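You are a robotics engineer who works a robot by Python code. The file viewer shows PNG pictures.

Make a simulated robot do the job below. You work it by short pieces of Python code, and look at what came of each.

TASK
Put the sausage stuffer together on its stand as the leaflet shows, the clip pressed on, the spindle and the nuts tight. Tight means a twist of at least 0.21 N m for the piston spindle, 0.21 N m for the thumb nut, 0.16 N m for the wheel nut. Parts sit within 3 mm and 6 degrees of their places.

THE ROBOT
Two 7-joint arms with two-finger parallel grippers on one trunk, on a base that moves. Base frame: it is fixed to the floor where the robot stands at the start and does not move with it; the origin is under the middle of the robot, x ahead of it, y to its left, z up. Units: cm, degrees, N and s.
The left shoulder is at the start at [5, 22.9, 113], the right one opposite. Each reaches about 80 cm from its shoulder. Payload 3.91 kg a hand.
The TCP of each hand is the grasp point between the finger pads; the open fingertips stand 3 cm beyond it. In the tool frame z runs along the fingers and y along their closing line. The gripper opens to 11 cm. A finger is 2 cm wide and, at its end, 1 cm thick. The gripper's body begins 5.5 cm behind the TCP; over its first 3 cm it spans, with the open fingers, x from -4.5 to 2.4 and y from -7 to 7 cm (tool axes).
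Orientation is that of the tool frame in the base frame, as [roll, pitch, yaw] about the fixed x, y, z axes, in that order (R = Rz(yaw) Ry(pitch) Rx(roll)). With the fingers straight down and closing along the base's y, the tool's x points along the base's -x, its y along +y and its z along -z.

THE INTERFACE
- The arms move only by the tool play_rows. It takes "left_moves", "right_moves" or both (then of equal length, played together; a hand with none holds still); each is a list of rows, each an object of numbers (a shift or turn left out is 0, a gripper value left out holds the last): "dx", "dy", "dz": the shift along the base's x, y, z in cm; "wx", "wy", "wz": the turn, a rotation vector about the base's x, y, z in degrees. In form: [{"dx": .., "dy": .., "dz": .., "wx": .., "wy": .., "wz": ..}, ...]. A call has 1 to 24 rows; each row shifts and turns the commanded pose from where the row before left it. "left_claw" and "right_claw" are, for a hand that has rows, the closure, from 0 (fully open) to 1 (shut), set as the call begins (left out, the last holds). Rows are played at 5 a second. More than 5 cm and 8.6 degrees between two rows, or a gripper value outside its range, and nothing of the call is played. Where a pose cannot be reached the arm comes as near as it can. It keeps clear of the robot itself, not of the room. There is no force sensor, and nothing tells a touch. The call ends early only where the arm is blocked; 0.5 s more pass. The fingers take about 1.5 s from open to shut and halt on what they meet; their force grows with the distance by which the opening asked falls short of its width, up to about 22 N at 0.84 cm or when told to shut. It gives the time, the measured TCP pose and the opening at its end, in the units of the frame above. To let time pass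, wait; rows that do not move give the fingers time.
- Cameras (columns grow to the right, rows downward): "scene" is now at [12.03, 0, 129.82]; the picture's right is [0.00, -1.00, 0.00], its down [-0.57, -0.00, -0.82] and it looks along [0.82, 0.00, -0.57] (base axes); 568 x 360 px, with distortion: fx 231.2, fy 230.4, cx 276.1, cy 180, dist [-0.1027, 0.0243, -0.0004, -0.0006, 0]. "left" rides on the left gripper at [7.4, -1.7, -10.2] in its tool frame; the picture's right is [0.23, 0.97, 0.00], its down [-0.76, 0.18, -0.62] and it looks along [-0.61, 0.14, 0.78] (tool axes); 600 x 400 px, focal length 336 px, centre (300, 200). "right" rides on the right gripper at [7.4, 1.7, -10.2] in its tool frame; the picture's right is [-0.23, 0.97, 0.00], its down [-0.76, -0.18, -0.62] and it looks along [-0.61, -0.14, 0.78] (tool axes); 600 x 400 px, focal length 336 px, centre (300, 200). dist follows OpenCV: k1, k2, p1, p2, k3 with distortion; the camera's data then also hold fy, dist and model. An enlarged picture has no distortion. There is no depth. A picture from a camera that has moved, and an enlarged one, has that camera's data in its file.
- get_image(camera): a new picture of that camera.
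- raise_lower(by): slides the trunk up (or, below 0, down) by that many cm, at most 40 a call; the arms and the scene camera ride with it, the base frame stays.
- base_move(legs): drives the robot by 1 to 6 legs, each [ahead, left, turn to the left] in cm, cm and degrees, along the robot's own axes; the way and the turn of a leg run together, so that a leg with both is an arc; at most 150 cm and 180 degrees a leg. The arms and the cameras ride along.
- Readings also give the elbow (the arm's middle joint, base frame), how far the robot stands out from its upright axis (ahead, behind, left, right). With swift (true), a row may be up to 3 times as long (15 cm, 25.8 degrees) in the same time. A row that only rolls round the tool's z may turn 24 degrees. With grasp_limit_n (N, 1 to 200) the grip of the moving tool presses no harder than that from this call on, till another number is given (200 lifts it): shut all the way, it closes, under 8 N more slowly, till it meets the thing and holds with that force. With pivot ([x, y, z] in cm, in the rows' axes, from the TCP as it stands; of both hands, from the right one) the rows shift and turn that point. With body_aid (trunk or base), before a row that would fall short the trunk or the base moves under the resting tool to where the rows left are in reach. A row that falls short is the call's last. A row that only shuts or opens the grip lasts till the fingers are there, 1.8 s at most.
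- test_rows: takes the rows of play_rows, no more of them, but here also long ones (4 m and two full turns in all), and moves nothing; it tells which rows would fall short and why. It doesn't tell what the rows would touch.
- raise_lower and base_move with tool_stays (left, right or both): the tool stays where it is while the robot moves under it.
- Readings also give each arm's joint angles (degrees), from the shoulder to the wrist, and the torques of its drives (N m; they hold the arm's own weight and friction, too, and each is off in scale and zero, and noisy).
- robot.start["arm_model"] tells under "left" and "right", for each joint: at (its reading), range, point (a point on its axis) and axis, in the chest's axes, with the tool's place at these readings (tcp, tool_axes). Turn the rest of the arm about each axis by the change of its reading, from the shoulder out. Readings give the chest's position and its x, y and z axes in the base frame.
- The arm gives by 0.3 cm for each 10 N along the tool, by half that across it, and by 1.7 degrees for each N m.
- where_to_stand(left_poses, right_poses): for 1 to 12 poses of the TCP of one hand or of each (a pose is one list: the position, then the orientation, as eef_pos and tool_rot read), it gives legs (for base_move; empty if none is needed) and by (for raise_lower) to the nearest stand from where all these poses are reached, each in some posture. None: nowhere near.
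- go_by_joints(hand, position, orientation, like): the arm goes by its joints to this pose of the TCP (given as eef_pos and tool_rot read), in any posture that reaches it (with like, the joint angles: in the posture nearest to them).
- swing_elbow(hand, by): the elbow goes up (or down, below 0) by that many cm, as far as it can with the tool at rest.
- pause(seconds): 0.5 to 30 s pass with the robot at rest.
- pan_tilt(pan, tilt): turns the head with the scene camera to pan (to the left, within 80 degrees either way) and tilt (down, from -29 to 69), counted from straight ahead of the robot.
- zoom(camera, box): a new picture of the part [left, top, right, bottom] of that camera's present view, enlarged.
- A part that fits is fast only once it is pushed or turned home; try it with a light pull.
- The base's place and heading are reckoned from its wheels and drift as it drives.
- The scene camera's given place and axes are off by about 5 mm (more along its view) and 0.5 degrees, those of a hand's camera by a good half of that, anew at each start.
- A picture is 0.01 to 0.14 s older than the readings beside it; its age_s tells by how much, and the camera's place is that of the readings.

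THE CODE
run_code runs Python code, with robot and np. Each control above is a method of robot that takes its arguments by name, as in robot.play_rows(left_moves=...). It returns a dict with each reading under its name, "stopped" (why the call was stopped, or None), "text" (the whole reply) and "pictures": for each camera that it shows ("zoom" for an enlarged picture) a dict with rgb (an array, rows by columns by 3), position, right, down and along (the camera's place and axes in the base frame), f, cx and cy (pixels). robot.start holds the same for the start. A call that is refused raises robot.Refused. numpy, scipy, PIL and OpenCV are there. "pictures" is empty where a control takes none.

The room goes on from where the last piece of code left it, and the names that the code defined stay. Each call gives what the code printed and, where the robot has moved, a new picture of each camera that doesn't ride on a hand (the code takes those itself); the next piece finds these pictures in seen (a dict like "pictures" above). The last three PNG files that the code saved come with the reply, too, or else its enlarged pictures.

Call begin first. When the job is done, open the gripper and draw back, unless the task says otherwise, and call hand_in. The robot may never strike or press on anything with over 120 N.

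Request:
begin()

```text
The code runs in /workdir/runs/start0.
t: 0.0
left_eef_pos: [44.71, 30.25, 122.23]
left_tool_rot: [180.0, 0.0, -179.9]
left_width: 11.0
left_joint angles: [-29.1, 139.1, 47.9, 80.2, 130.4, -102.1, 26.8]
left_joint torques: [10.64, 4.5, 3.98, -3.28, 0.02, 0.09, 0.05]
left_elbow: [18.01, 41.91, 133.58]
right_eef_pos: [40.46, -10.02, 123.96]
right_tool_rot: [-180.0, 0.0, 179.9]
right_width: 11.01
right_joint angles: [124.9, 25.1, -82.2, 83.5, -58.7, 114.1, -112.4]
right_joint torques: [12.34, 0.72, 5.83, -4.04, -0.17, 0.05, -0.09]
right_elbow: [28.42, -34.18, 129.92]
trunk travel left (down, up): [-35.0, 15.3]
robot x, y, heading: [-0.2, 0.74, -0.1]
stands out: [49.2, 29.5, 49.4, 40.8]
chest position: [0.07, -0.06, 112.94]
chest axes: [[1.0, 0.0, 0.0], [0.0, 1.0, 0.0], [0.0, 0.0, 1.0]]
head pan, tilt: [0.0, 34.9]
at 0 s; pictures: scene
```

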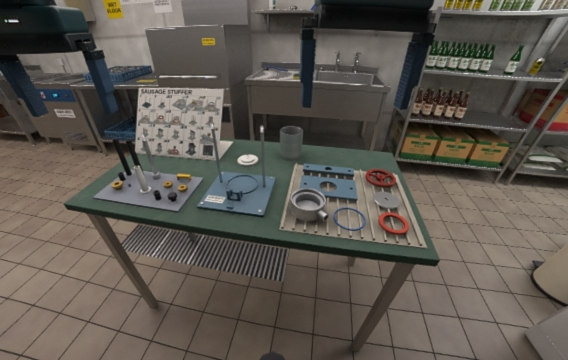

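```python
from PIL import Image
import json
def save(p,name,scale=1):
    im=Image.fromarray(np.asarray(p['rgb']).astype(np.uint8))
    if scale!=1: im=im.resize((int(im.width*scale),int(im.height*scale)),Image.LANCZOS)
    im.save(name)
r=robot.zoom(camera='scene',box=[130,80,235,165])
p=r['pictures']['zoom']; print(p['rgb'].shape, {k:v for k,v in p.items() if k!='rgb'})
save(p,'z1.png')
r=robot.zoom(camera='scene',box=[85,120,290,235]); save(r['pictures']['zoom'],'z2.png')
r=robot.zoom(camera='scene',box=[260,120,440,260]); save(r['pictures']['zoom'],'z3.png')
print(robot.start.keys()); print(robot.start['arm_model'])
```

```text
(357, 568, 3) {'position': array([ 12.03,   0.  , 129.82]), 'right': array([ 1.e-04, -1.e+00,  0.e+00]), 'down': array([-5.726e-01, -1.000e-04, -8.199e-01]), 'along': array([ 8.199e-01,  1.000e-04, -5.726e-01]), 'f': 907.3, 'cx': 668.4, 'cy': 416.6, 'age_s': 0.028}
dict_keys(['stopped', 'text', 't', 'left_eef_pos', 'left_tool_rot', 'left_width', 'left_joint angles', 'left_joint torques', 'left_elbow', 'right_eef_pos', 'right_tool_rot', 'right_width', 'right_joint angles', 'right_joint torques', 'right_elbow', 'trunk travel left (down, up)', 'robot x, y, heading', 'stands out', 'chest position', 'chest axes', 'head pan, tilt', 'pictures', 'arm_model'])
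{'left': {'at': [-29.06, 139.08, 47.87, 80.15, 130.4, -102.12, 26.83], 'range': [[-66.0, 170.0], [-23.0, 147.0], [-147.0, 147.0], [2.0, 144.0], [-164.0, 164.0], [-115.0, 115.0], [-172.0, 172.0]], 'point': [[5.0, 16.46, 0.0], [5.0, 22.9, 0.0], [8.41, 28.99, 6.14], [18.02, 42.09, 20.67], [26.84, 39.34, 23.96], [44.65, 30.37, 28.25], [44.65, 30.37, 22.75]], 'axis': [[0.0, -1.0, 0.0], [0.8741, 0.0, -0.4857], [-0.367, -0.655, -0.6605], [0.4349, 0.5068, -0.7443], [-0.8729, 0.4401, -0.2104], [-0.4501, -0.893, -0.0002], [-0.0005, 0.0, 1.0]], 'slides': [False, False, False, False, False, False, False], 'tcp': [44.66, 30.37, 9.25], 'tool_axes': [[-1.0, -0.0014, -0.0005], [-0.0014, 1.0, 0.0], [0.0005, 0.0, -1.0]]}, 'right': {'at': [124.89, 25.12, -82.15, 83.48, -58.68, 114.11, -112.43], 'range': [[-66.0, 170.0], [-23.0, 147.0], [-147.0, 147.0], [2.0, 144.0], [-164.0, 164.0], [-115.0, 115.0], [-172.0, 172.0]], 'point': [[5.0, -16.46, 0.0], [5.0, -22.9, 0.0], [11.91, -26.85, 4.82], [28.56, -34.26, 16.76], [33.33, -27.22, 21.64], [40.45, -10.02, 29.98], [40.45, -10.02, 24.48]], 'axis': [[0.0, -1.0, 0.0], [0.572, 0.0, -0.8202], [0.7427, -0.4245, 0.5179], [-0.6142, -0.1236, 0.7794], [0.3494, 0.843, 0.409], [-0.9238, 0.383, -0.0003], [0.0005, 0.0004, -1.0]], 'slides': [False, False, False, False, False, False, False], 'tcp': [40.46, -10.01, 10.98], 'tool_axes': [[-1.0, 0.0015, -0.0005], [0.0015, 1.0, 0.0004], [0.0005, 0.0004, -1.0]]}}
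at 0 s; pictures: z1.png, z2.png, z3.png
```

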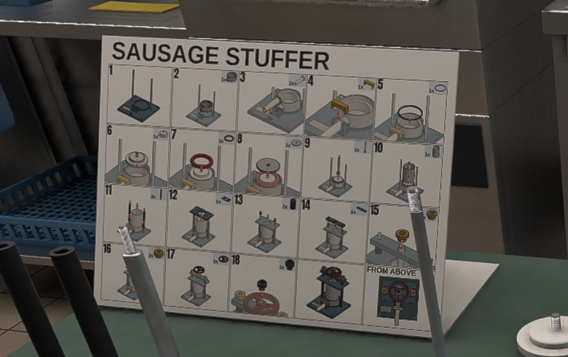

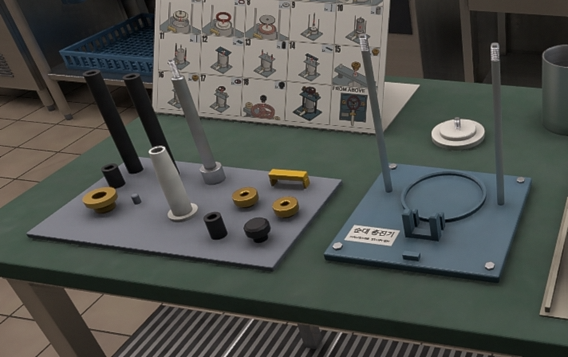

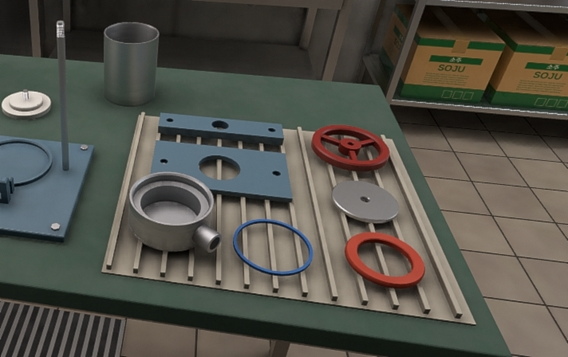

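```python
r=robot.zoom(camera='scene',box=[134,92,184,130]); save(r['pictures']['zoom'],'z1.png',2)
r=robot.zoom(camera='scene',box=[178,92,228,130]); save(r['pictures']['zoom'],'z2.png',2)
r=robot.zoom(camera='scene',box=[134,122,228,162]); save(r['pictures']['zoom'],'z3.png',2)
```

```text
at 0 s; pictures: z1.png, z2.png, z3.png
```

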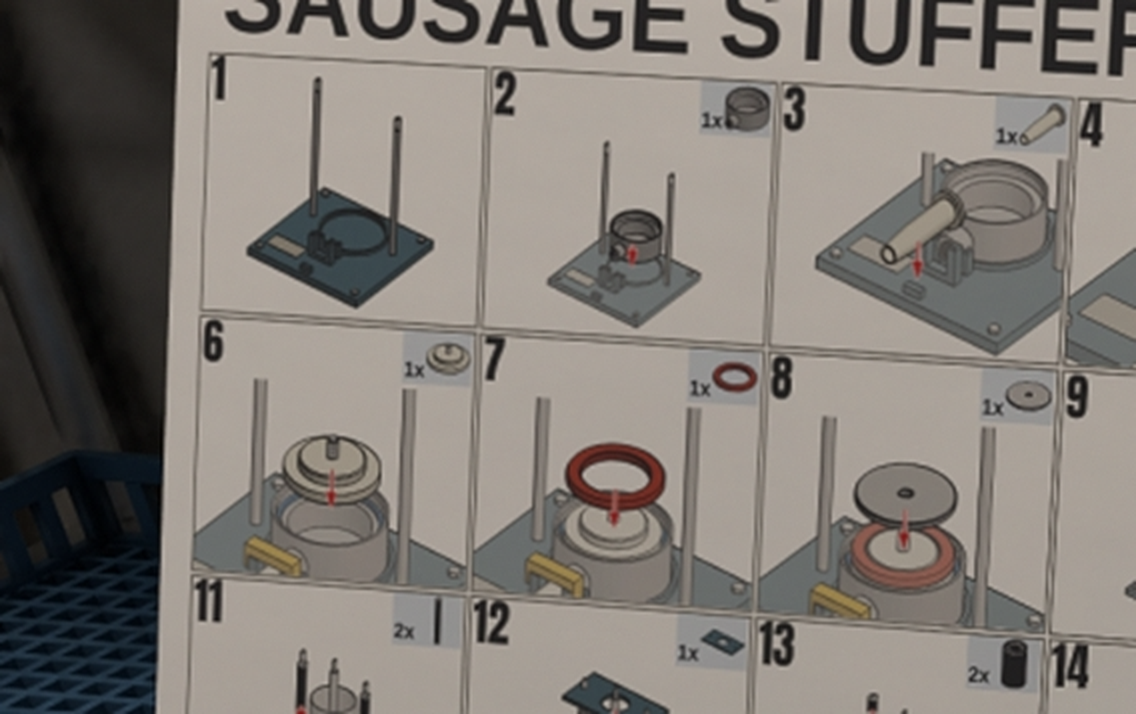

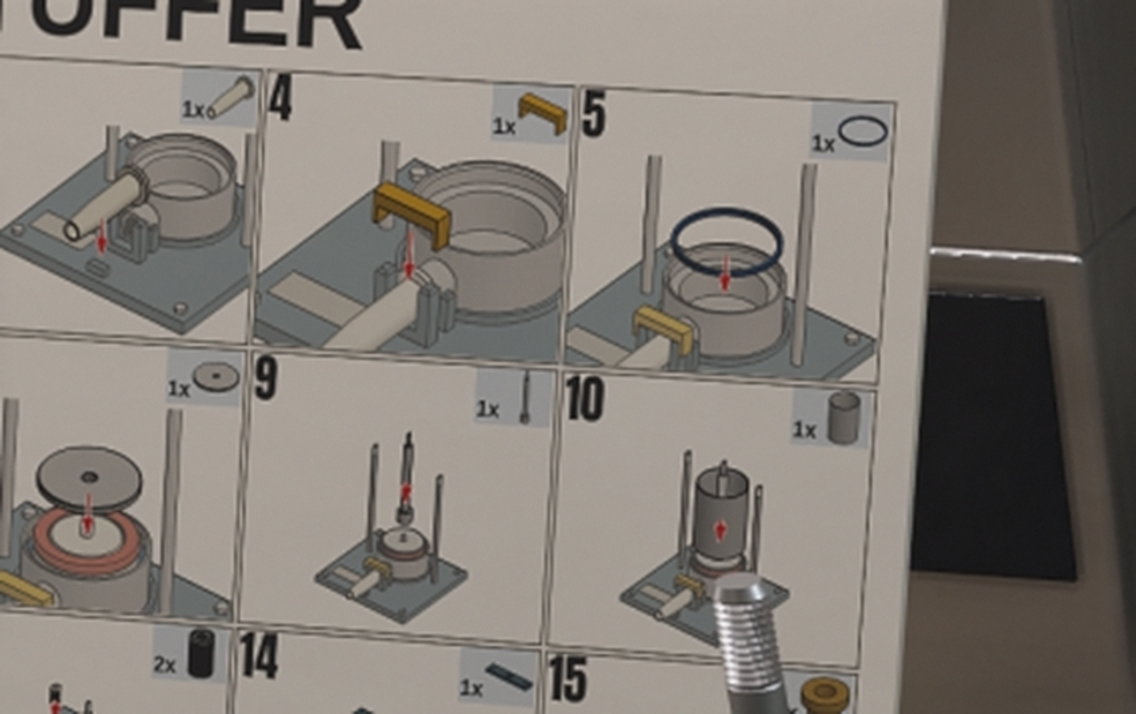

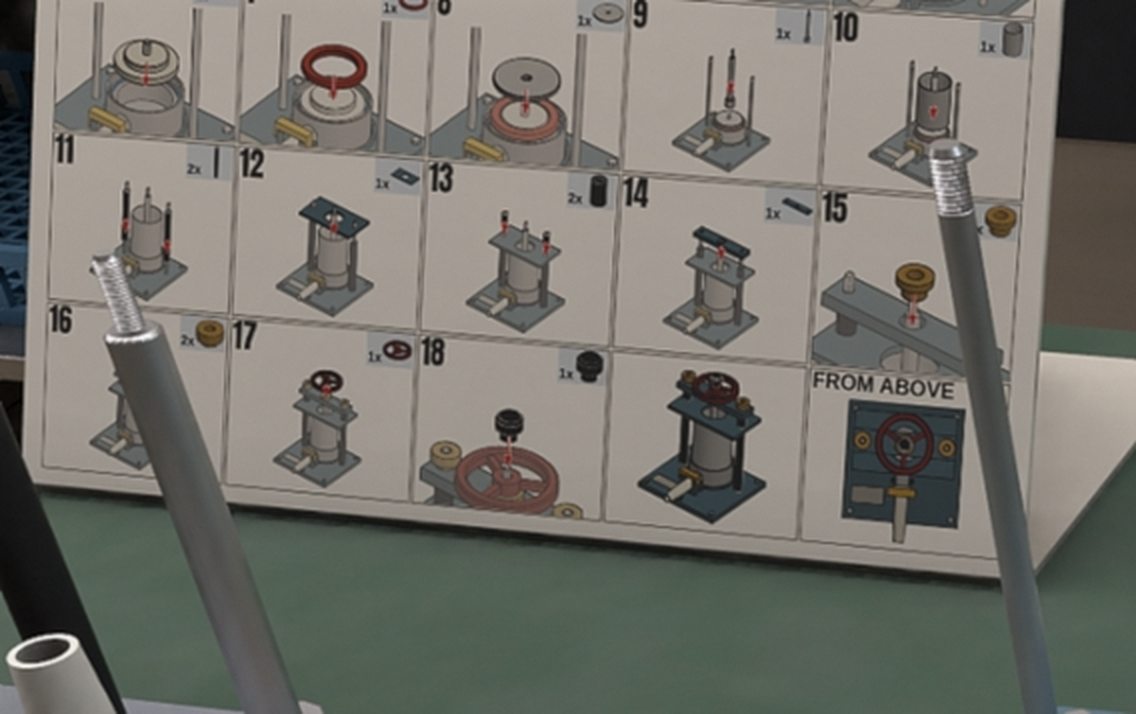

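```python
import cv2
from scipy.spatial.transform import Rotation as Rot
np.set_printoptions(precision=2,suppress=True,linewidth=150)
def pic(cam):
    return robot.get_image(camera=cam)['pictures'][cam]
def zoom(cam,box):
    return robot.zoom(camera=cam,box=[float(b) for b in box])['pictures']['zoom']
def ray(p,u,v):
    if 'dist' in p and p['dist'] is not None:
        K=np.array([[p['f'],0,p['cx']],[0,p.get('fy',p['f']),p['cy']],[0,0,1.]])
        x,y=cv2.undistortPoints(np.array([[[u,v]]],float),K,np.array(p['dist'],float))[0,0]
    else:
        x=(u-p['cx'])/p['f']; y=(v-p['cy'])/p['f']
    d=np.array(p['along'])+x*np.array(p['right'])+y*np.array(p['down'])
    return np.array(p['position'],float), d/np.linalg.norm(d)
def onz(p,u,v,z):
    o,d=ray(p,u,v); return o+d*(z-o[2])/d[2]
def proj(p,P):
    P=np.atleast_2d(np.array(P,float))-np.array(p['position'])
    c=np.stack([P@np.array(p['right']),P@np.array(p['down']),P@np.array(p['along'])],1)
    if 'dist' in p and p['dist'] is not None:
        K=np.array([[p['f'],0,p['cx']],[0,p.get('fy',p['f']),p['cy']],[0,0,1.]])
        return cv2.projectPoints(c,np.zeros(3),np.zeros(3),K,np.array(p['dist'],float))[0][:,0]
    return np.stack([p['cx']+p['f']*c[:,0]/c[:,2],p['cy']+p['f']*c[:,1]/c[:,2]],1)
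def tri(obs):
    A=np.zeros((3,3));b=np.zeros(3);rs=[]
    for p,u,v in obs:
        o,d=ray(p,u,v);M=np.eye(3)-np.outer(d,d);A+=M;b+=M@o;rs.append((o,M))
    X=np.linalg.solve(A,b)
    return X,[round(float(np.linalg.norm(M@(X-o))),2) for o,M in rs]
L0=pic('left');R0=pic('right');S0=pic('scene')
save(L0,'l.png',1.5);save(R0,'r.png',1.5)
print({k:v for k,v in L0.items() if k!='rgb'});print({k:v for k,v in S0.items() if k!='rgb'})
r=robot.get_image(camera='left'); print(r.keys()); print(r['text'])
```

```text
{'position': array([ 37.39,  28.82, 132.52]), 'right': array([-0.23,  0.97, -0.  ]), 'down': array([0.76, 0.18, 0.62]), 'along': array([ 0.61,  0.14, -0.78]), 'f': 336.0, 'cx': 300.0, 'cy': 200.0, 'age_s': 0.027}
{'position': array([ 12.03,   0.  , 129.82]), 'right': array([ 0., -1.,  0.]), 'down': array([-0.57, -0.  , -0.82]), 'along': array([ 0.82,  0.  , -0.57]), 'f': 231.2, 'cx': 276.1, 'cy': 180.0, 'fy': 230.4, 'dist': array([-0.1 ,  0.02, -0.  , -0.  ,  0.  ]), 'model': 'radial', 'age_s': 0.028}
dict_keys(['stopped', 'text', 'taken', 'pictures'])
taken
at 0 s; pictures: l.png, r.png
```

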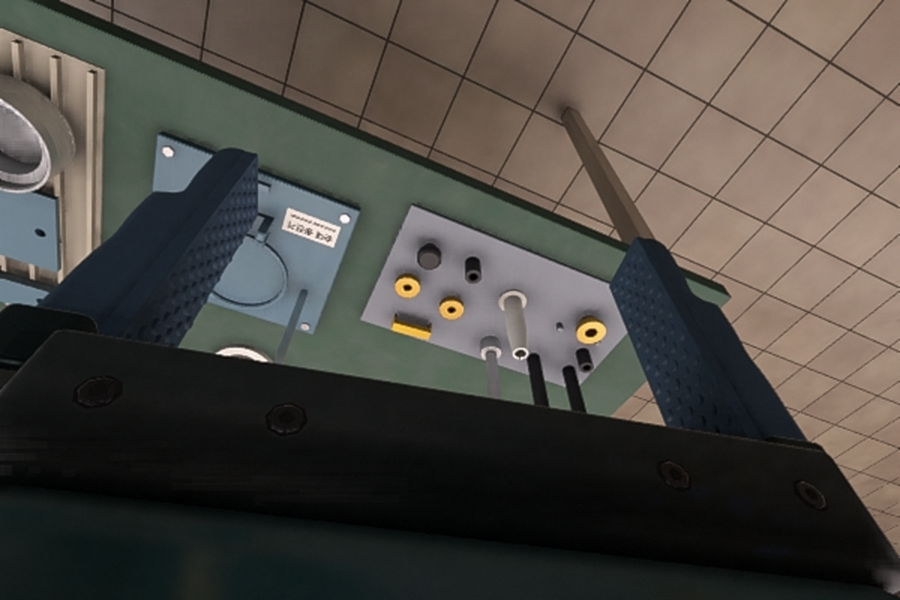

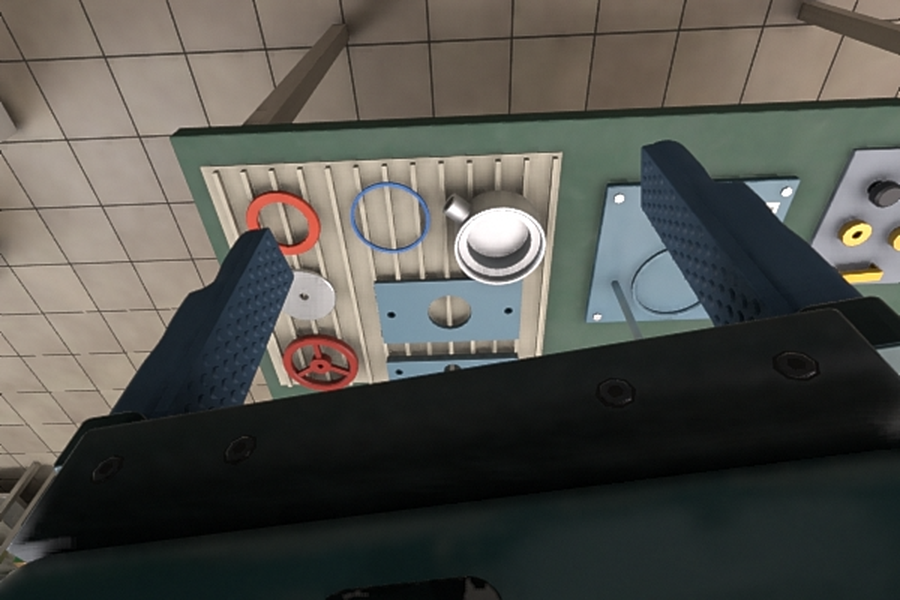

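```python
print(tri([(L0,167/1.5,152/1.5),(R0,619/1.5,198/1.5)]))
print(tri([(L0,345/1.5,218/1.5),(R0,786/1.5,192/1.5)]))
Z2=zoom('scene',[85,120,290,235])
print(tri([(L0,167/1.5,152/1.5),(R0,619/1.5,198/1.5),(Z2,490,266)]))
print(tri([(L0,345/1.5,218/1.5),(R0,786/1.5,192/1.5),(Z2,338,245)]))
print(tri([(L0,303/1.5,327/1.5),(Z2,393,166)]))
print(tri([(R0,597/1.5,317/1.5),(Z2,521,180)]))
for n,(u,v) in dict(fl=(64,207),fr=(439,262),br=(397,153),bl=(135,141)).items(): print(n,onz(S0,u,v,85),onz(S0,u,v,80))
```

```text
(array([64.38,  4.58, 81.23]), [0.26, 0.26])
(array([68.28, 23.58, 80.81]), [0.24, 0.24])
(array([64.24,  4.72, 81.63]), [0.2, 0.39, 0.24])
(array([68.01, 23.57, 81.47]), [0.14, 0.47, 0.35])
(array([85.15, 20.06, 82.4 ]), [0.18, 0.18])
(array([80.98,  1.21, 82.43]), [0.31, 0.31])
fl [61.46 65.79 85.  ] [66.98 73.13 80.  ]
fr [ 42.59 -38.1   85.  ] [ 46.   -42.35  80.  ]
br [ 96.15 -51.    85.  ] [105.53 -56.69  80.  ]
bl [108.36  66.44  85.  ] [119.11  73.86  80.  ]
at 0 s; pictures: 012_zoom.png
```

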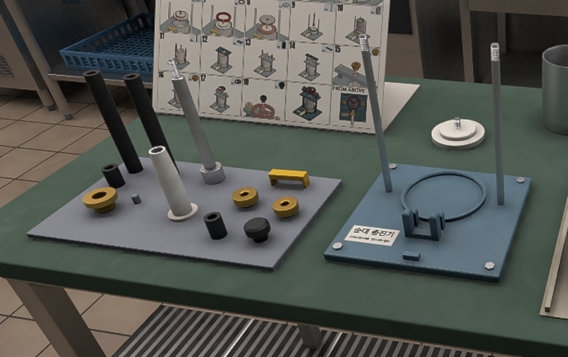

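```python
Z3=zoom('scene',[260,120,440,260])
for n,(u,v,z) in dict(cup=(170,197,86),oring=(273,246,82),red=(385,258,82),disc=(366,200,82),wheel=(350,145,83),lid=(219,167,82),bar=(220,124,82.5),cyl=(130,95,80),piston=(27,106,81)).items(): print(n,onz(Z3,u,v,z))
for n,(u,v,z) in dict(ring=(445,193,82),noz=(182,211,81),clip=(289,175,83),nut1=(245,194,82.5),nut2=(286,205,82.5),knob=(257,225,83),s1=(217,234,80.5),s2=(116,183,80.5),bush=(99,197,82.5),spindle=(213,179,80.5),l1=(133,170,80.5),l2=(172,172,80.5)).items(): print(n,onz(Z2,u,v,z))
print(robot.where_to_stand(left_poses=[[77,12,85,180,0,170],[77,12,115,180,0,170],[85,55,85,180,0,170]],right_poses=[[77,12,85,180,0,170],[77,12,115,180,0,170],[97,-7,90,180,0,170],[58,-33,83,180,0,170]])['text'])
r=robot.pan_tilt(pan=0,tilt=69)
```

```text
cup [65.12 -9.39 86.  ]
oring [ 60.64 -21.72  82.  ]
red [ 58.65 -34.46  82.  ]
disc [ 69.34 -36.51  82.  ]
wheel [ 81.02 -38.52  83.  ]
lid [ 76.8  -18.14  82.  ]
bar [ 87.78 -20.27  82.5 ]
cyl [101.88  -6.6   80.  ]
piston [96.12 11.78 81.  ]
ring [78.71 11.87 82.  ]
noz [75.95 46.91 81.  ]
clip [81.64 33.98 83.  ]
nut1 [77.78 38.76 82.5 ]
nut2 [75.29 32.38 82.5 ]
knob [70.46 34.26 83.  ]
s1 [71.73 40.55 80.5 ]
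s2 [83.28 60.13 80.5 ]
bush [77.08 58.09 82.5 ]
spindle [84.3  46.55 80.5 ]
l1 [86.69 59.53 80.5 ]
l2 [86.15 53.44 80.5 ]
legs: [[37.5, 7.5, 0.0]]
by: 0.0
at 1 s; pictures: scene, 013_zoom.png
```

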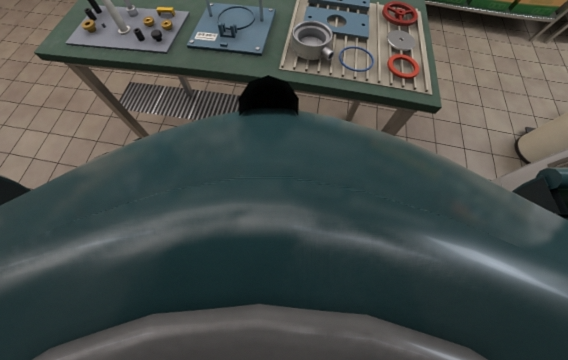

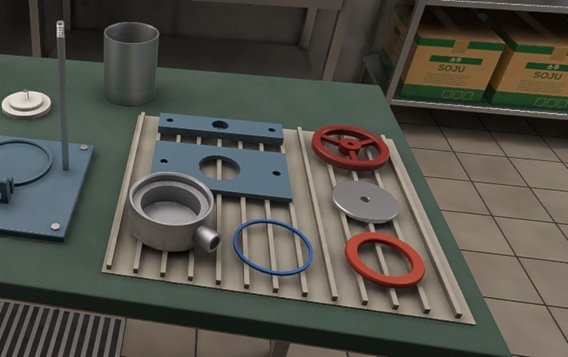

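```python
print({k:v for k,v in seen['scene'].items() if k!='rgb'})
print(r['text'])
r=robot.pan_tilt(pan=0,tilt=50)
p=pic('scene');print({k:v for k,v in p.items() if k!='rgb'})
```

```text
{'position': array([  8.65,   0.  , 125.32]), 'right': array([ 0., -1.,  0.]), 'down': array([-0.93, -0.  , -0.36]), 'along': array([ 0.36,  0.  , -0.93]), 'f': 231.2, 'cx': 276.1, 'cy': 180.0, 'fy': 230.4, 'dist': array([-0.1 ,  0.02, -0.  , -0.  ,  0.  ]), 'model': 'radial', 'age_s': 0.025}
t: 1.4
left_eef_pos: [44.71, 30.24, 122.23]
left_tool_rot: [180.0, 0.0, -179.9]
left_width: 11.0
left_joint angles: [-29.1, 139.1, 47.9, 80.2, 130.4, -102.1, 26.8]
left_joint torques: [10.52, 4.53, 3.9, -3.26, 0.04, 0.08, 0.06]
left_elbow: [18.01, 41.91, 133.58]
right_eef_pos: [40.46, -10.03, 123.96]
right_tool_rot: [-180.0, 0.0, 179.9]
right_width: 11.01
right_joint angles: [124.9, 25.1, -82.2, 83.5, -58.7, 114.1, -112.4]
right_joint torques: [12.32, 0.5, 5.7, -3.93, -0.2, 0.02, -0.1]
right_elbow: [28.42, -34.18, 129.92]
trunk travel left (down, up): [-35.0, 15.3]
robot x, y, heading: [-0.2, 0.74, -0.1]
stands out: [49.2, 29.5, 49.4, 40.8]
chest position: [0.07, -0.06, 112.94]
chest axes: [[1.0, 0.0, 0.0], [0.0, 1.0, 0.0], [0.0, 0.0, 1.0]]
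head pan, tilt: [0.0, 68.7]
{'position': array([ 10.85,   0.  , 127.56]), 'right': array([ 0., -1.,  0.]), 'down': array([-0.77, -0.  , -0.64]), 'along': array([ 0.64,  0.  , -0.77]), 'f': 231.2, 'cx': 276.1, 'cy': 180.0, 'fy': 230.4, 'dist': array([-0.1 ,  0.02, -0.  , -0.  ,  0.  ]), 'model': 'radial', 'age_s': 0.051}
at 3 s; pictures: scene
```

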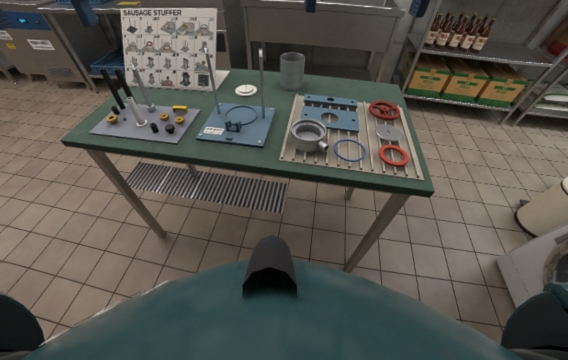

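```python
ST={}
def upd(r):
    for k,v in r.items():
        if k not in('pictures',): ST[k]=v
    if r.get('stopped'): print('STOPPED:',r['stopped'])
    return r
upd(robot.pan_tilt(pan=0,tilt=40))
def Rrpy(rpy): return Rot.from_euler('xyz',rpy,degrees=True).as_matrix()
def rpy(R): return Rot.from_matrix(R).as_euler('xyz',degrees=True)
def Rv(v): return Rot.from_rotvec(np.array(v,float),degrees=True).as_matrix()
def rv(R): return Rot.from_matrix(R).as_rotvec(degrees=True)
def pos(h): return np.array(ST[h+'_eef_pos'],float)
def ori(h): return Rrpy(ST[h+'_tool_rot'])
def width(h): return ST[h+'_width']
def joints(h): return np.array(ST[h+'_joint angles'])
def torq(h): return np.array(ST[h+'_joint torques'])
def Rdown(yaw): return Rv([0,0,yaw])@np.diag([-1.,1,-1])
def mkrows(d,w,step=4.0,astep=7.5,n=None):
    d=np.array(d,float);w=np.array(w,float)
    if n is None: n=int(max(1,np.ceil(np.linalg.norm(d)/step-1e-6),np.ceil(np.linalg.norm(w)/astep-1e-6)))
    return [dict(dx=float(d[0]/n),dy=float(d[1]/n),dz=float(d[2]/n),wx=float(w[0]/n),wy=float(w[1]/n),wz=float(w[2]/n)) for i in range(n)]
def play(h,rows,claw=None,**kw):
    r=None
    for i in range(0,len(rows),24):
        a={h+'_moves':rows[i:i+24]}
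        if claw is not None: a[h+'_claw']=float(claw)
        a.update(kw)
        r=upd(robot.play_rows(**a))
        if r.get('stopped'): break
    return r
def rel(h,d=(0,0,0),w=(0,0,0),step=4.0,astep=7.5,n=None,claw=None,**kw):
    return play(h,mkrows(d,w,step,astep,n),claw,**kw)
def delta(h,P=None,R=None):
    d=np.zeros(3) if P is None else np.array(P,float)-pos(h)
    w=np.zeros(3) if R is None else rv(R@ori(h).T)
    return d,w
def test(h,P=None,R=None):
    d,w=delta(h,P,R)
    rows=mkrows(d,w)
    if len(rows)>24: rows=mkrows(d,w,n=24)
    return robot.test_rows(**{h+'_moves':rows})['text']
def goto(h,P=None,R=None,step=4.0,astep=7.5,claw=None,**kw):
    d,w=delta(h,P,R)
    r=rel(h,d,w,step,astep,claw=claw,**kw)
    d,w=delta(h,P,R)
    if np.linalg.norm(d)>0.25 or np.linalg.norm(w)>1: print('goto err',d,w)
    return r
def show(h): print(h,pos(h),np.array(ST[h+'_tool_rot']),'w',width(h),'j',joints(h),'tq',torq(h),'elbow',ST[h+'_elbow'],'chest',ST['chest position'])
print(test('left',[30,45,118],Rdown(-90)))
print(test('left',[30,45,118],Rdown(-100)))
```

```text
every row is in reach
every row is in reach
at 4 s; pictures: scene
```

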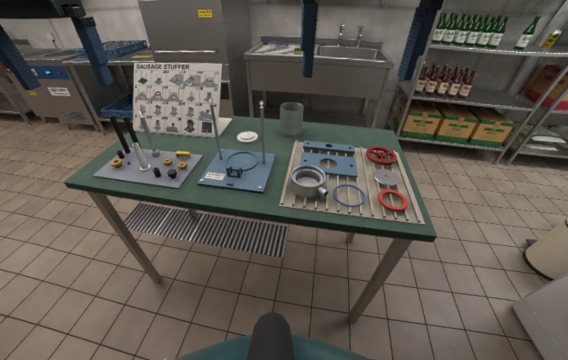

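```python
goto('left',[30,45,118],Rv([-10,0,0])@Rdown(-100)); show('left')
p=pic('left'); Lb=p
Image.fromarray(p['rgb'][::-1,::-1]).resize((900,600)).save('l.png')
print(ST['stands out'])
```

```text
left [ 29.93  44.92 118.07] [178.   10.   79.7] w 11.0 j [  17.5  105.2   14.5   98.5  122.7 -115.5  -81.4] tq [ 4.57 10.83  4.84 -1.84  0.27  0.19  0.1 ] elbow [4.34, 52.85, 121.63] chest [0.09, -0.06, 112.98]
[45.0, 29.5, 58.8, 40.8]
at 7 s; pictures: scene, l.png
```

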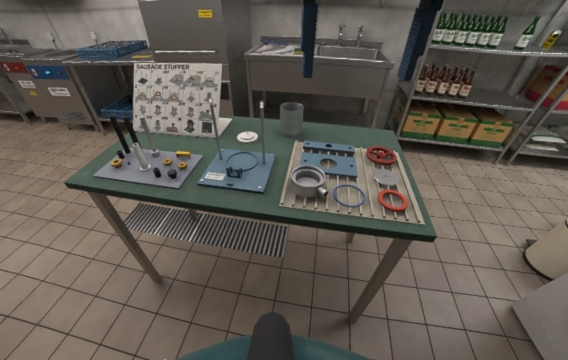

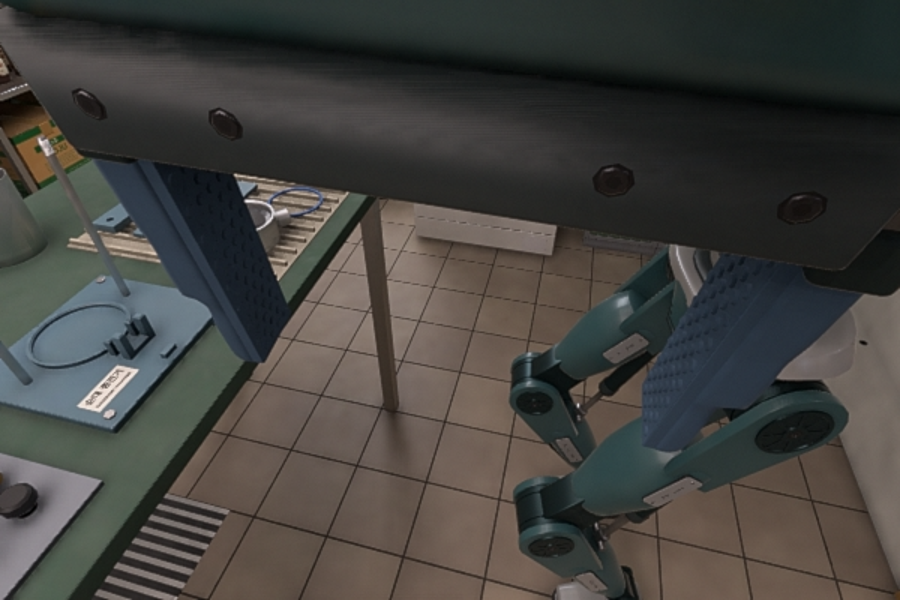

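```python
goto('left',[38,27,122],Rdown(0)); goto('right',[38,-27,122],Rdown(0))
r=upd(robot.base_move(legs=[[7,26,0],[0,0,-11.5]]))
print(ST['robot x, y, heading'],ST['chest position'],ST['chest axes'])
```

```text
goto err [-0.2  -0.19 -0.07] [ 0.2 -0.3 -0. ]
[6.57, 25.06, -11.0] [6.79, 25.41, 113.0] [[0.9815, -0.1912, 0.0001], [0.1912, 0.9815, 0.0003], [-0.0001, -0.0003, 1.0]]
at 15 s; pictures: scene
```

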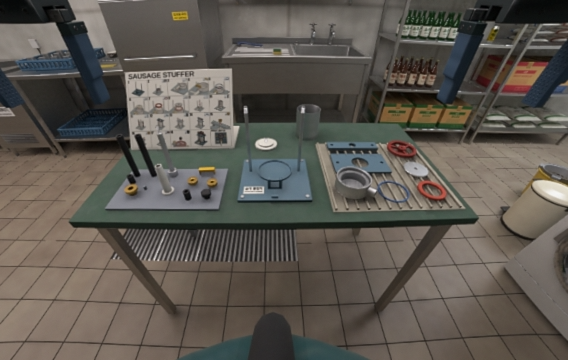

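```python
S1=pic('scene'); print(onz(S1,275,170,82), onz(S1,275,224,80))
r=upd(robot.base_move(legs=[[20,0,0]]))
print(ST['robot x, y, heading'],ST['chest position'],ST['chest axes'])
S1=pic('scene')
```

```text
[78.24 11.78 82.  ] [57.34 15.78 80.  ]
[26.19, 21.64, -10.5] [25.96, 21.48, 113.04] [[0.9827, -0.1853, -0.0004], [0.1853, 0.9827, 0.0], [0.0004, -0.0001, 1.0]]
at 17 s; pictures: scene
```

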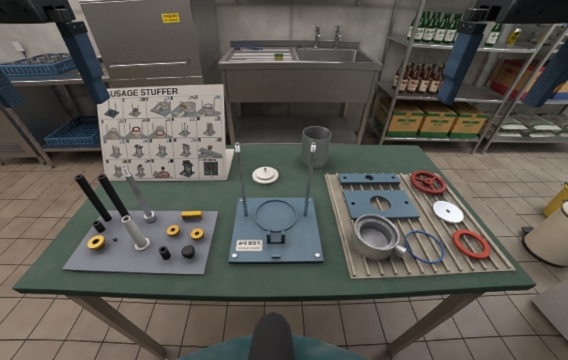

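```python
save(zoom('scene',[100,138,170,182]),'z1.png',2)
save(zoom('scene',[160,136,230,180]),'z2.png',2)
save(zoom('scene',[60,165,225,280]),'z3.png',2)
```

```text
at 17 s; pictures: z1.png, z2.png, z3.png
```

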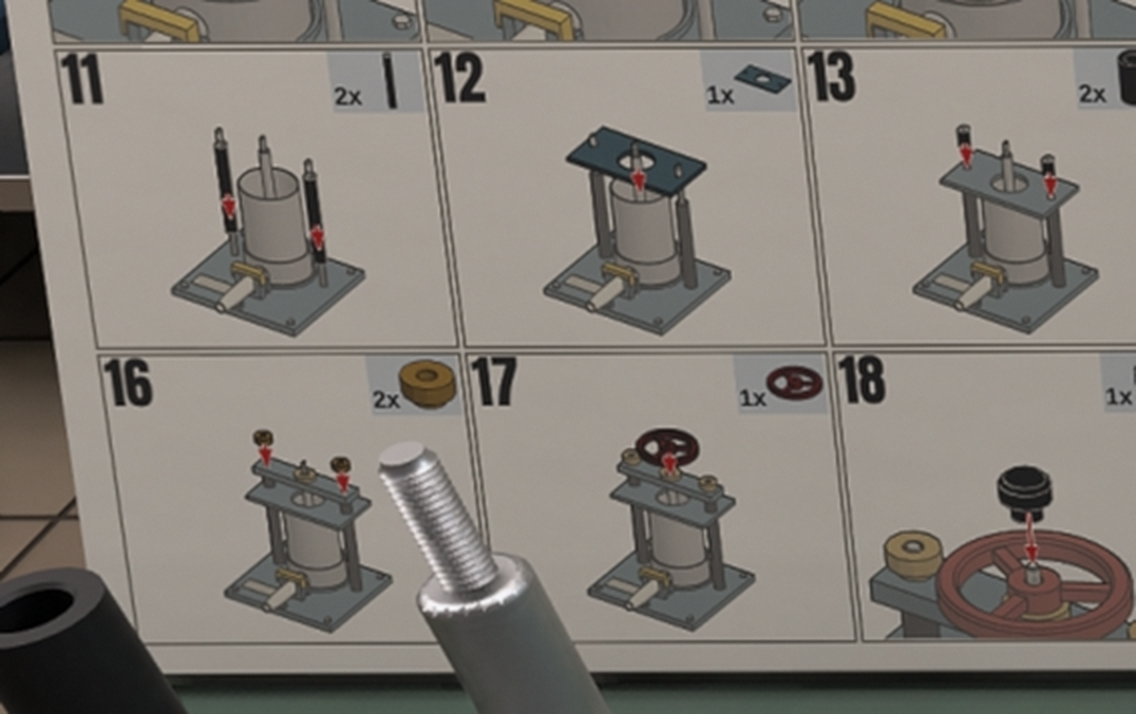

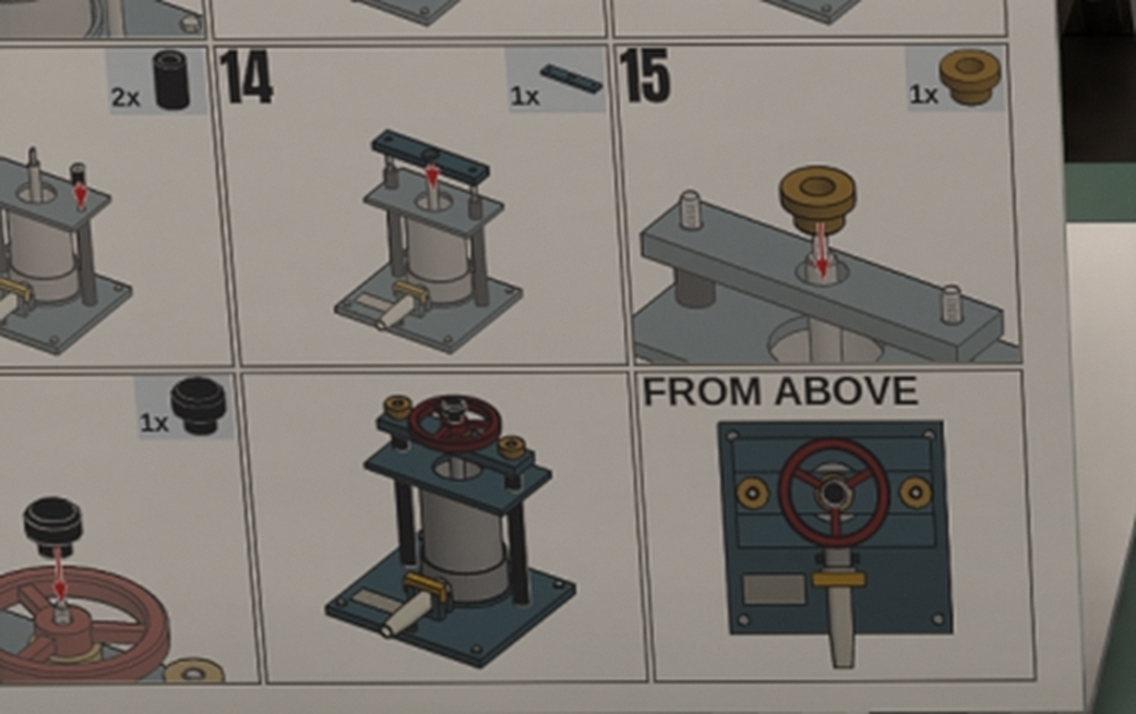

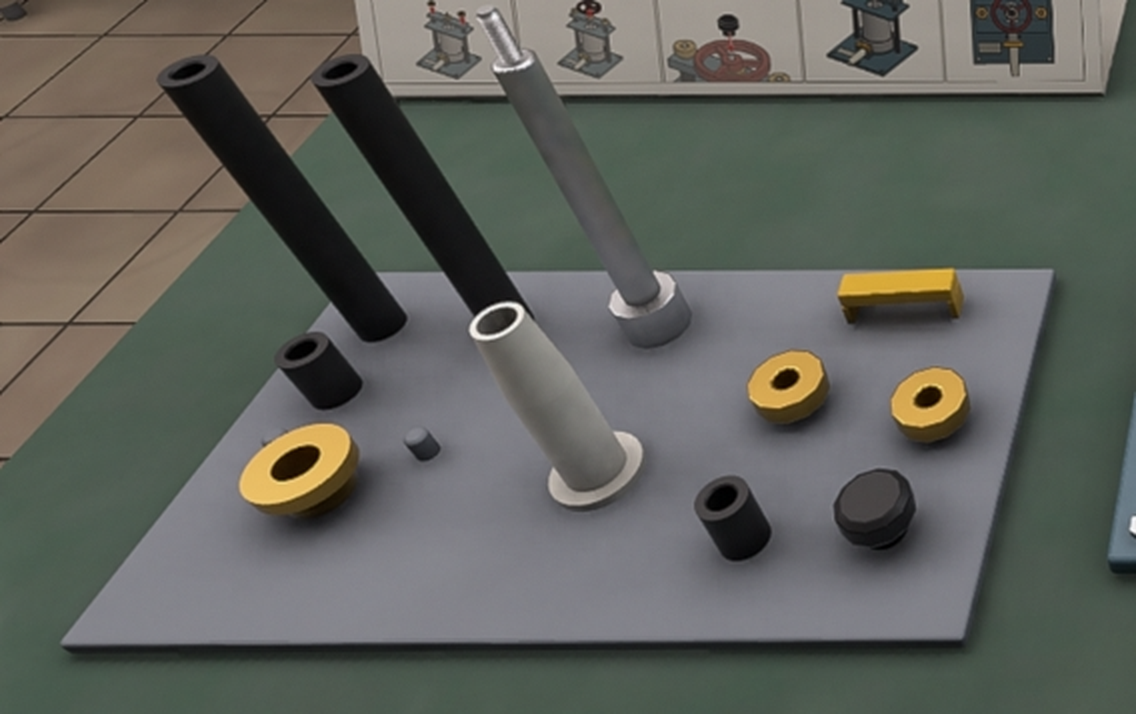

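```python
save(zoom('scene',[148,96,226,140]),'z1.png',2)
save(zoom('scene',[222,190,332,268]),'z2.png',2)
save(zoom('scene',[320,165,520,285]),'z3.png',2)
```

```text
at 17 s; pictures: z1.png, z2.png, z3.png
```

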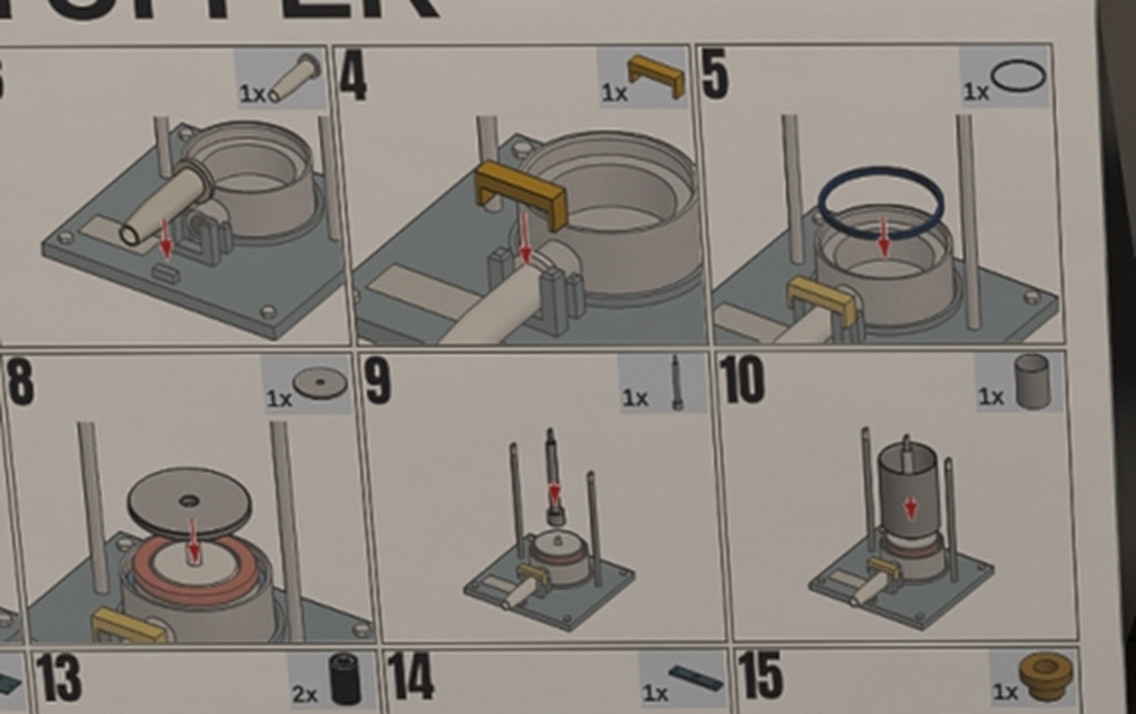

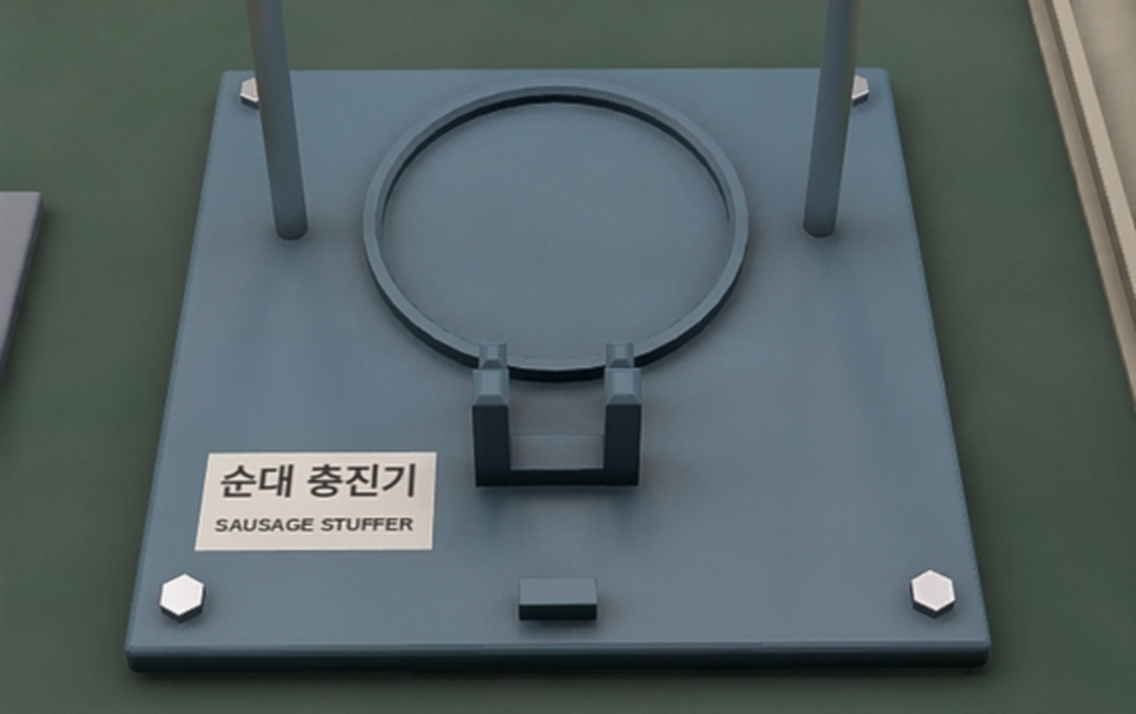

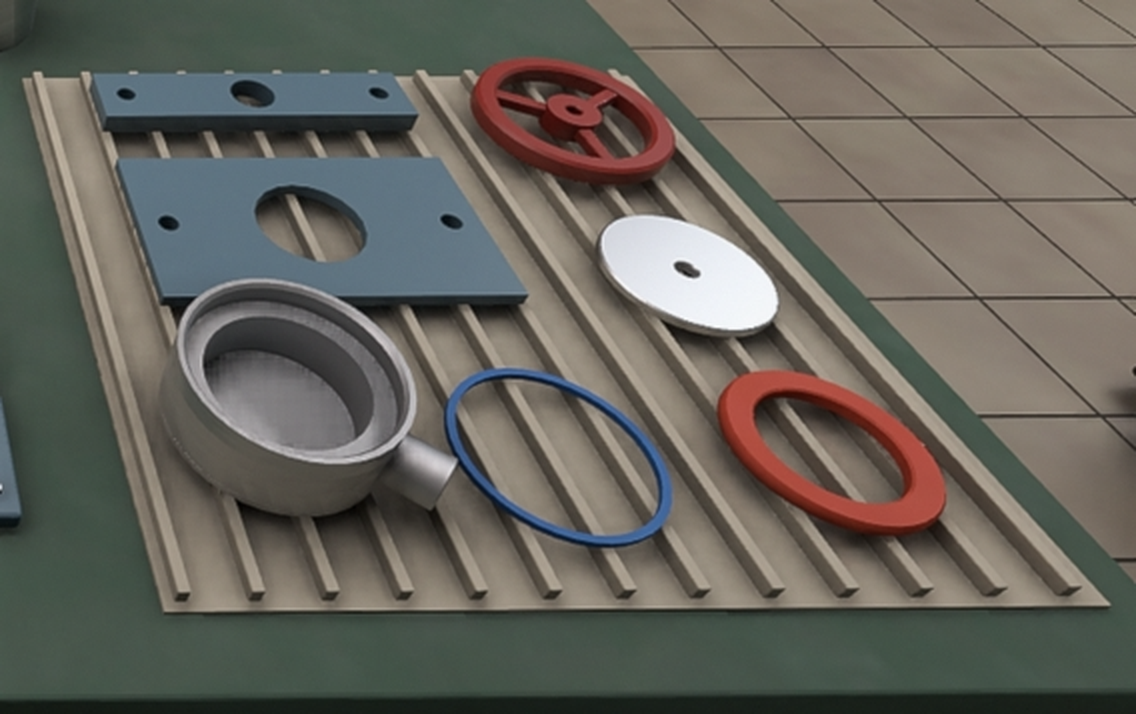

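```python
r=upd(robot.base_move(legs=[[9,0,0]]))
print(ST['robot x, y, heading'],ST['chest position'],ST['chest axes'])
show('left');show('right')
S1=pic('scene')
```

```text
[34.56, 19.75, -10.7] [34.84, 19.85, 112.95] [[0.9826, -0.1858, -0.0006], [0.1858, 0.9826, 0.0], [0.0006, -0.0001, 1.0]]
left [ 77.32  39.5  122.03] [-179.7   -0.3  169.4] w 11.0 j [-13.1 140.8  35.7  96.1 140.9 -95.4  31.3] tq [ 7.88  3.99  3.39 -4.15  0.06  0.03  0.03] elbow [54.69, 58.51, 136.7] chest [34.84, 19.85, 112.95]
right [ 67.17 -13.53 122.04] [180.   -0.1 169.2] w 11.01 j [ 143.    51.4 -107.1   96.7  -54.4  110.9 -132.8] tq [ 9.42 -3.7   5.82 -4.57 -0.2   0.06 -0.1 ] elbow [43.81, -28.52, 129.17] chest [34.84, 19.85, 112.95]
at 19 s; pictures: scene
```

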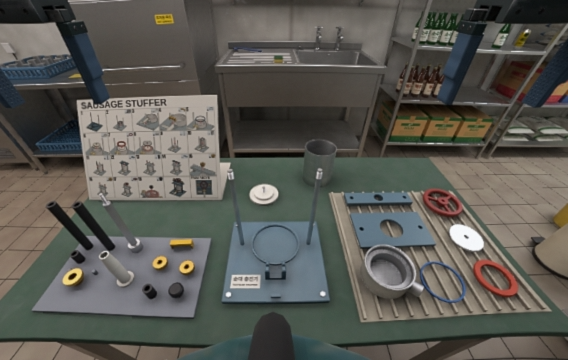

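```python
src='''
import numpy as np, cv2
from PIL import Image, ImageDraw
from scipy.spatial.transform import Rotation as Rot
from scipy.optimize import least_squares
TO=np.array([78.3,11.8,0.]); TR=Rv([0,0,-11.0])   # base = TO+TR@T
def b2t(P): return TR.T@(np.array(P,float)-TO)
def t2b(P): return TO+TR@np.array(P,float)
def pos(h): return b2t(ST[h+'_eef_pos'])
def ori(h): return TR.T@Rrpy(ST[h+'_tool_rot'])
def chest(): return b2t(ST['chest position'])
def elbow(h): return b2t(ST[h+'_elbow'])
def mkrows(d,w,step=4.0,astep=7.5,n=None):
    d=TR@np.array(d,float);w=TR@np.array(w,float)
    if n is None: n=int(max(1,np.ceil(np.linalg.norm(d)/step-1e-6),np.ceil(np.linalg.norm(w)/astep-1e-6)))
    return [dict(dx=float(d[0]/n),dy=float(d[1]/n),dz=float(d[2]/n),wx=float(w[0]/n),wy=float(w[1]/n),wz=float(w[2]/n)) for i in range(n)]
def show(h): print(h,'P',pos(h),'rot(vs down)',rv(ori(h)@Rdown(0).T),'w',width(h),'j',joints(h),'tq',torq(h),'elbow',elbow(h),'chest',chest())
def applycal(p):
    c=CAL.get(p['cam'],np.zeros(6))
    R=p['R0']@Rv(c[3:6]); p['position']=p['P0']+p['R0']@c[:3]
    p['right'],p['down'],p['along']=R[:,0],R[:,1],R[:,2]
    return p
def conv(p,cam):
    p=dict(p); p['cam']=cam
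    R=np.stack([p['right'],p['down'],p['along']],1); U,_,V=np.linalg.svd(R); R=U@V
    p['R0']=TR.T@R; p['P0']=b2t(p['position'])
    if cam!='scene': p['tcp']=pos(cam); p['tR']=ori(cam)
    return applycal(p)
def pic(cam): return conv(robot.get_image(camera=cam)['pictures'][cam],cam)
def zoom(cam,box): return conv(robot.zoom(camera=cam,box=[float(b) for b in box])['pictures']['zoom'],cam)
def zoomat(cam,P,size,base=None):
    p=base or pic(cam); H,W=p['rgb'].shape[:2]
    u,v=proj(p,P)[0]; d=(np.array(P)-p['position'])@p['along']
    hw=max(size/2*p['f']/d,W/14); hw=min(hw,W/2); hh=hw*H/W
    u=np.clip(u,hw,W-hw); v=np.clip(v,hh,H-hh)
    return zoom(cam,[u-hw,v-hh,u+hw,v+hh])
def gbj(h,P,R,like=None):
    a=dict(hand=h,position=[float(x) for x in t2b(P)],orientation=[float(x) for x in rpy(TR@R)])
    if like is not None: a['like']=[float(x) for x in like]
    return upd(robot.go_by_joints(**a))
'''
CAL={}
open('helpers1.py','w').write(src); exec(src)
show('left');show('right')
S1=pic('scene'); Zs=zoomat('scene',[-3,0,82],34,S1); save(Zs,'z1.png',2)
for P,R in [([-8,-2,112],Rdown(0)),([-12,-2,100],Rdown(0)),([-8,-12,112],Rdown(60)),([-8,10,112],Rdown(-50))]:
    print(P,test('right',P,R),'|',test('left',P,R))
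```

```text
left P [ -6.25  27.   122.03] rot(vs down) [-0.3  0.3  0.4] w 11.0 j [-13.1 140.8  35.7  96.1 140.9 -95.4  31.3] tq [ 7.88  3.99  3.39 -4.15  0.06  0.03  0.03] elbow [-32.09  41.35 136.7 ] chest [-44.2   -0.39 112.95]
right P [ -6.09 -26.99 122.04] rot(vs down) [-0.   0.1  0.2] w 11.01 j [ 143.    51.4 -107.1   96.7  -54.4  110.9 -132.8] tq [ 9.42 -3.7   5.82 -4.57 -0.2   0.06 -0.1 ] elbow [-26.16 -46.16 129.17] chest [-44.2   -0.39 112.95]
[-8, -2, 112] every row is in reach | left hand would fall short: row 5, 6, 7, 8 (row 5: joint 2 at its end (1 is at the shoulder); short by 1.8 cm and 0.0 degrees; another posture of the arm reaches the last pose; with body_aid the robot looks for a place from which the rows are in reach)
[-12, -2, 100] every row is in reach | left hand would fall short: row 7, 8, 9, 10 (row 7: joint 2 at its end (1 is at the shoulder); short by 2.2 cm and 0.0 degrees; another posture of the arm reaches the last pose; with body_aid the robot looks for a place from which the rows are in reach)
[-8, -12, 112] every row is in reach | left hand would fall short: row 5, 6, 7, 8, 9, 10, 11 (row 5: joint 2 at its end (1 is at the shoulder); short by 1.9 cm and 3.0 degrees; another posture of the arm reaches the last pose; with body_aid the robot looks for a place from which the rows are in reach)
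[-8, 10, 112] every row is in reach | every row is in reach
at 19 s; pictures: scene, z1.png
```

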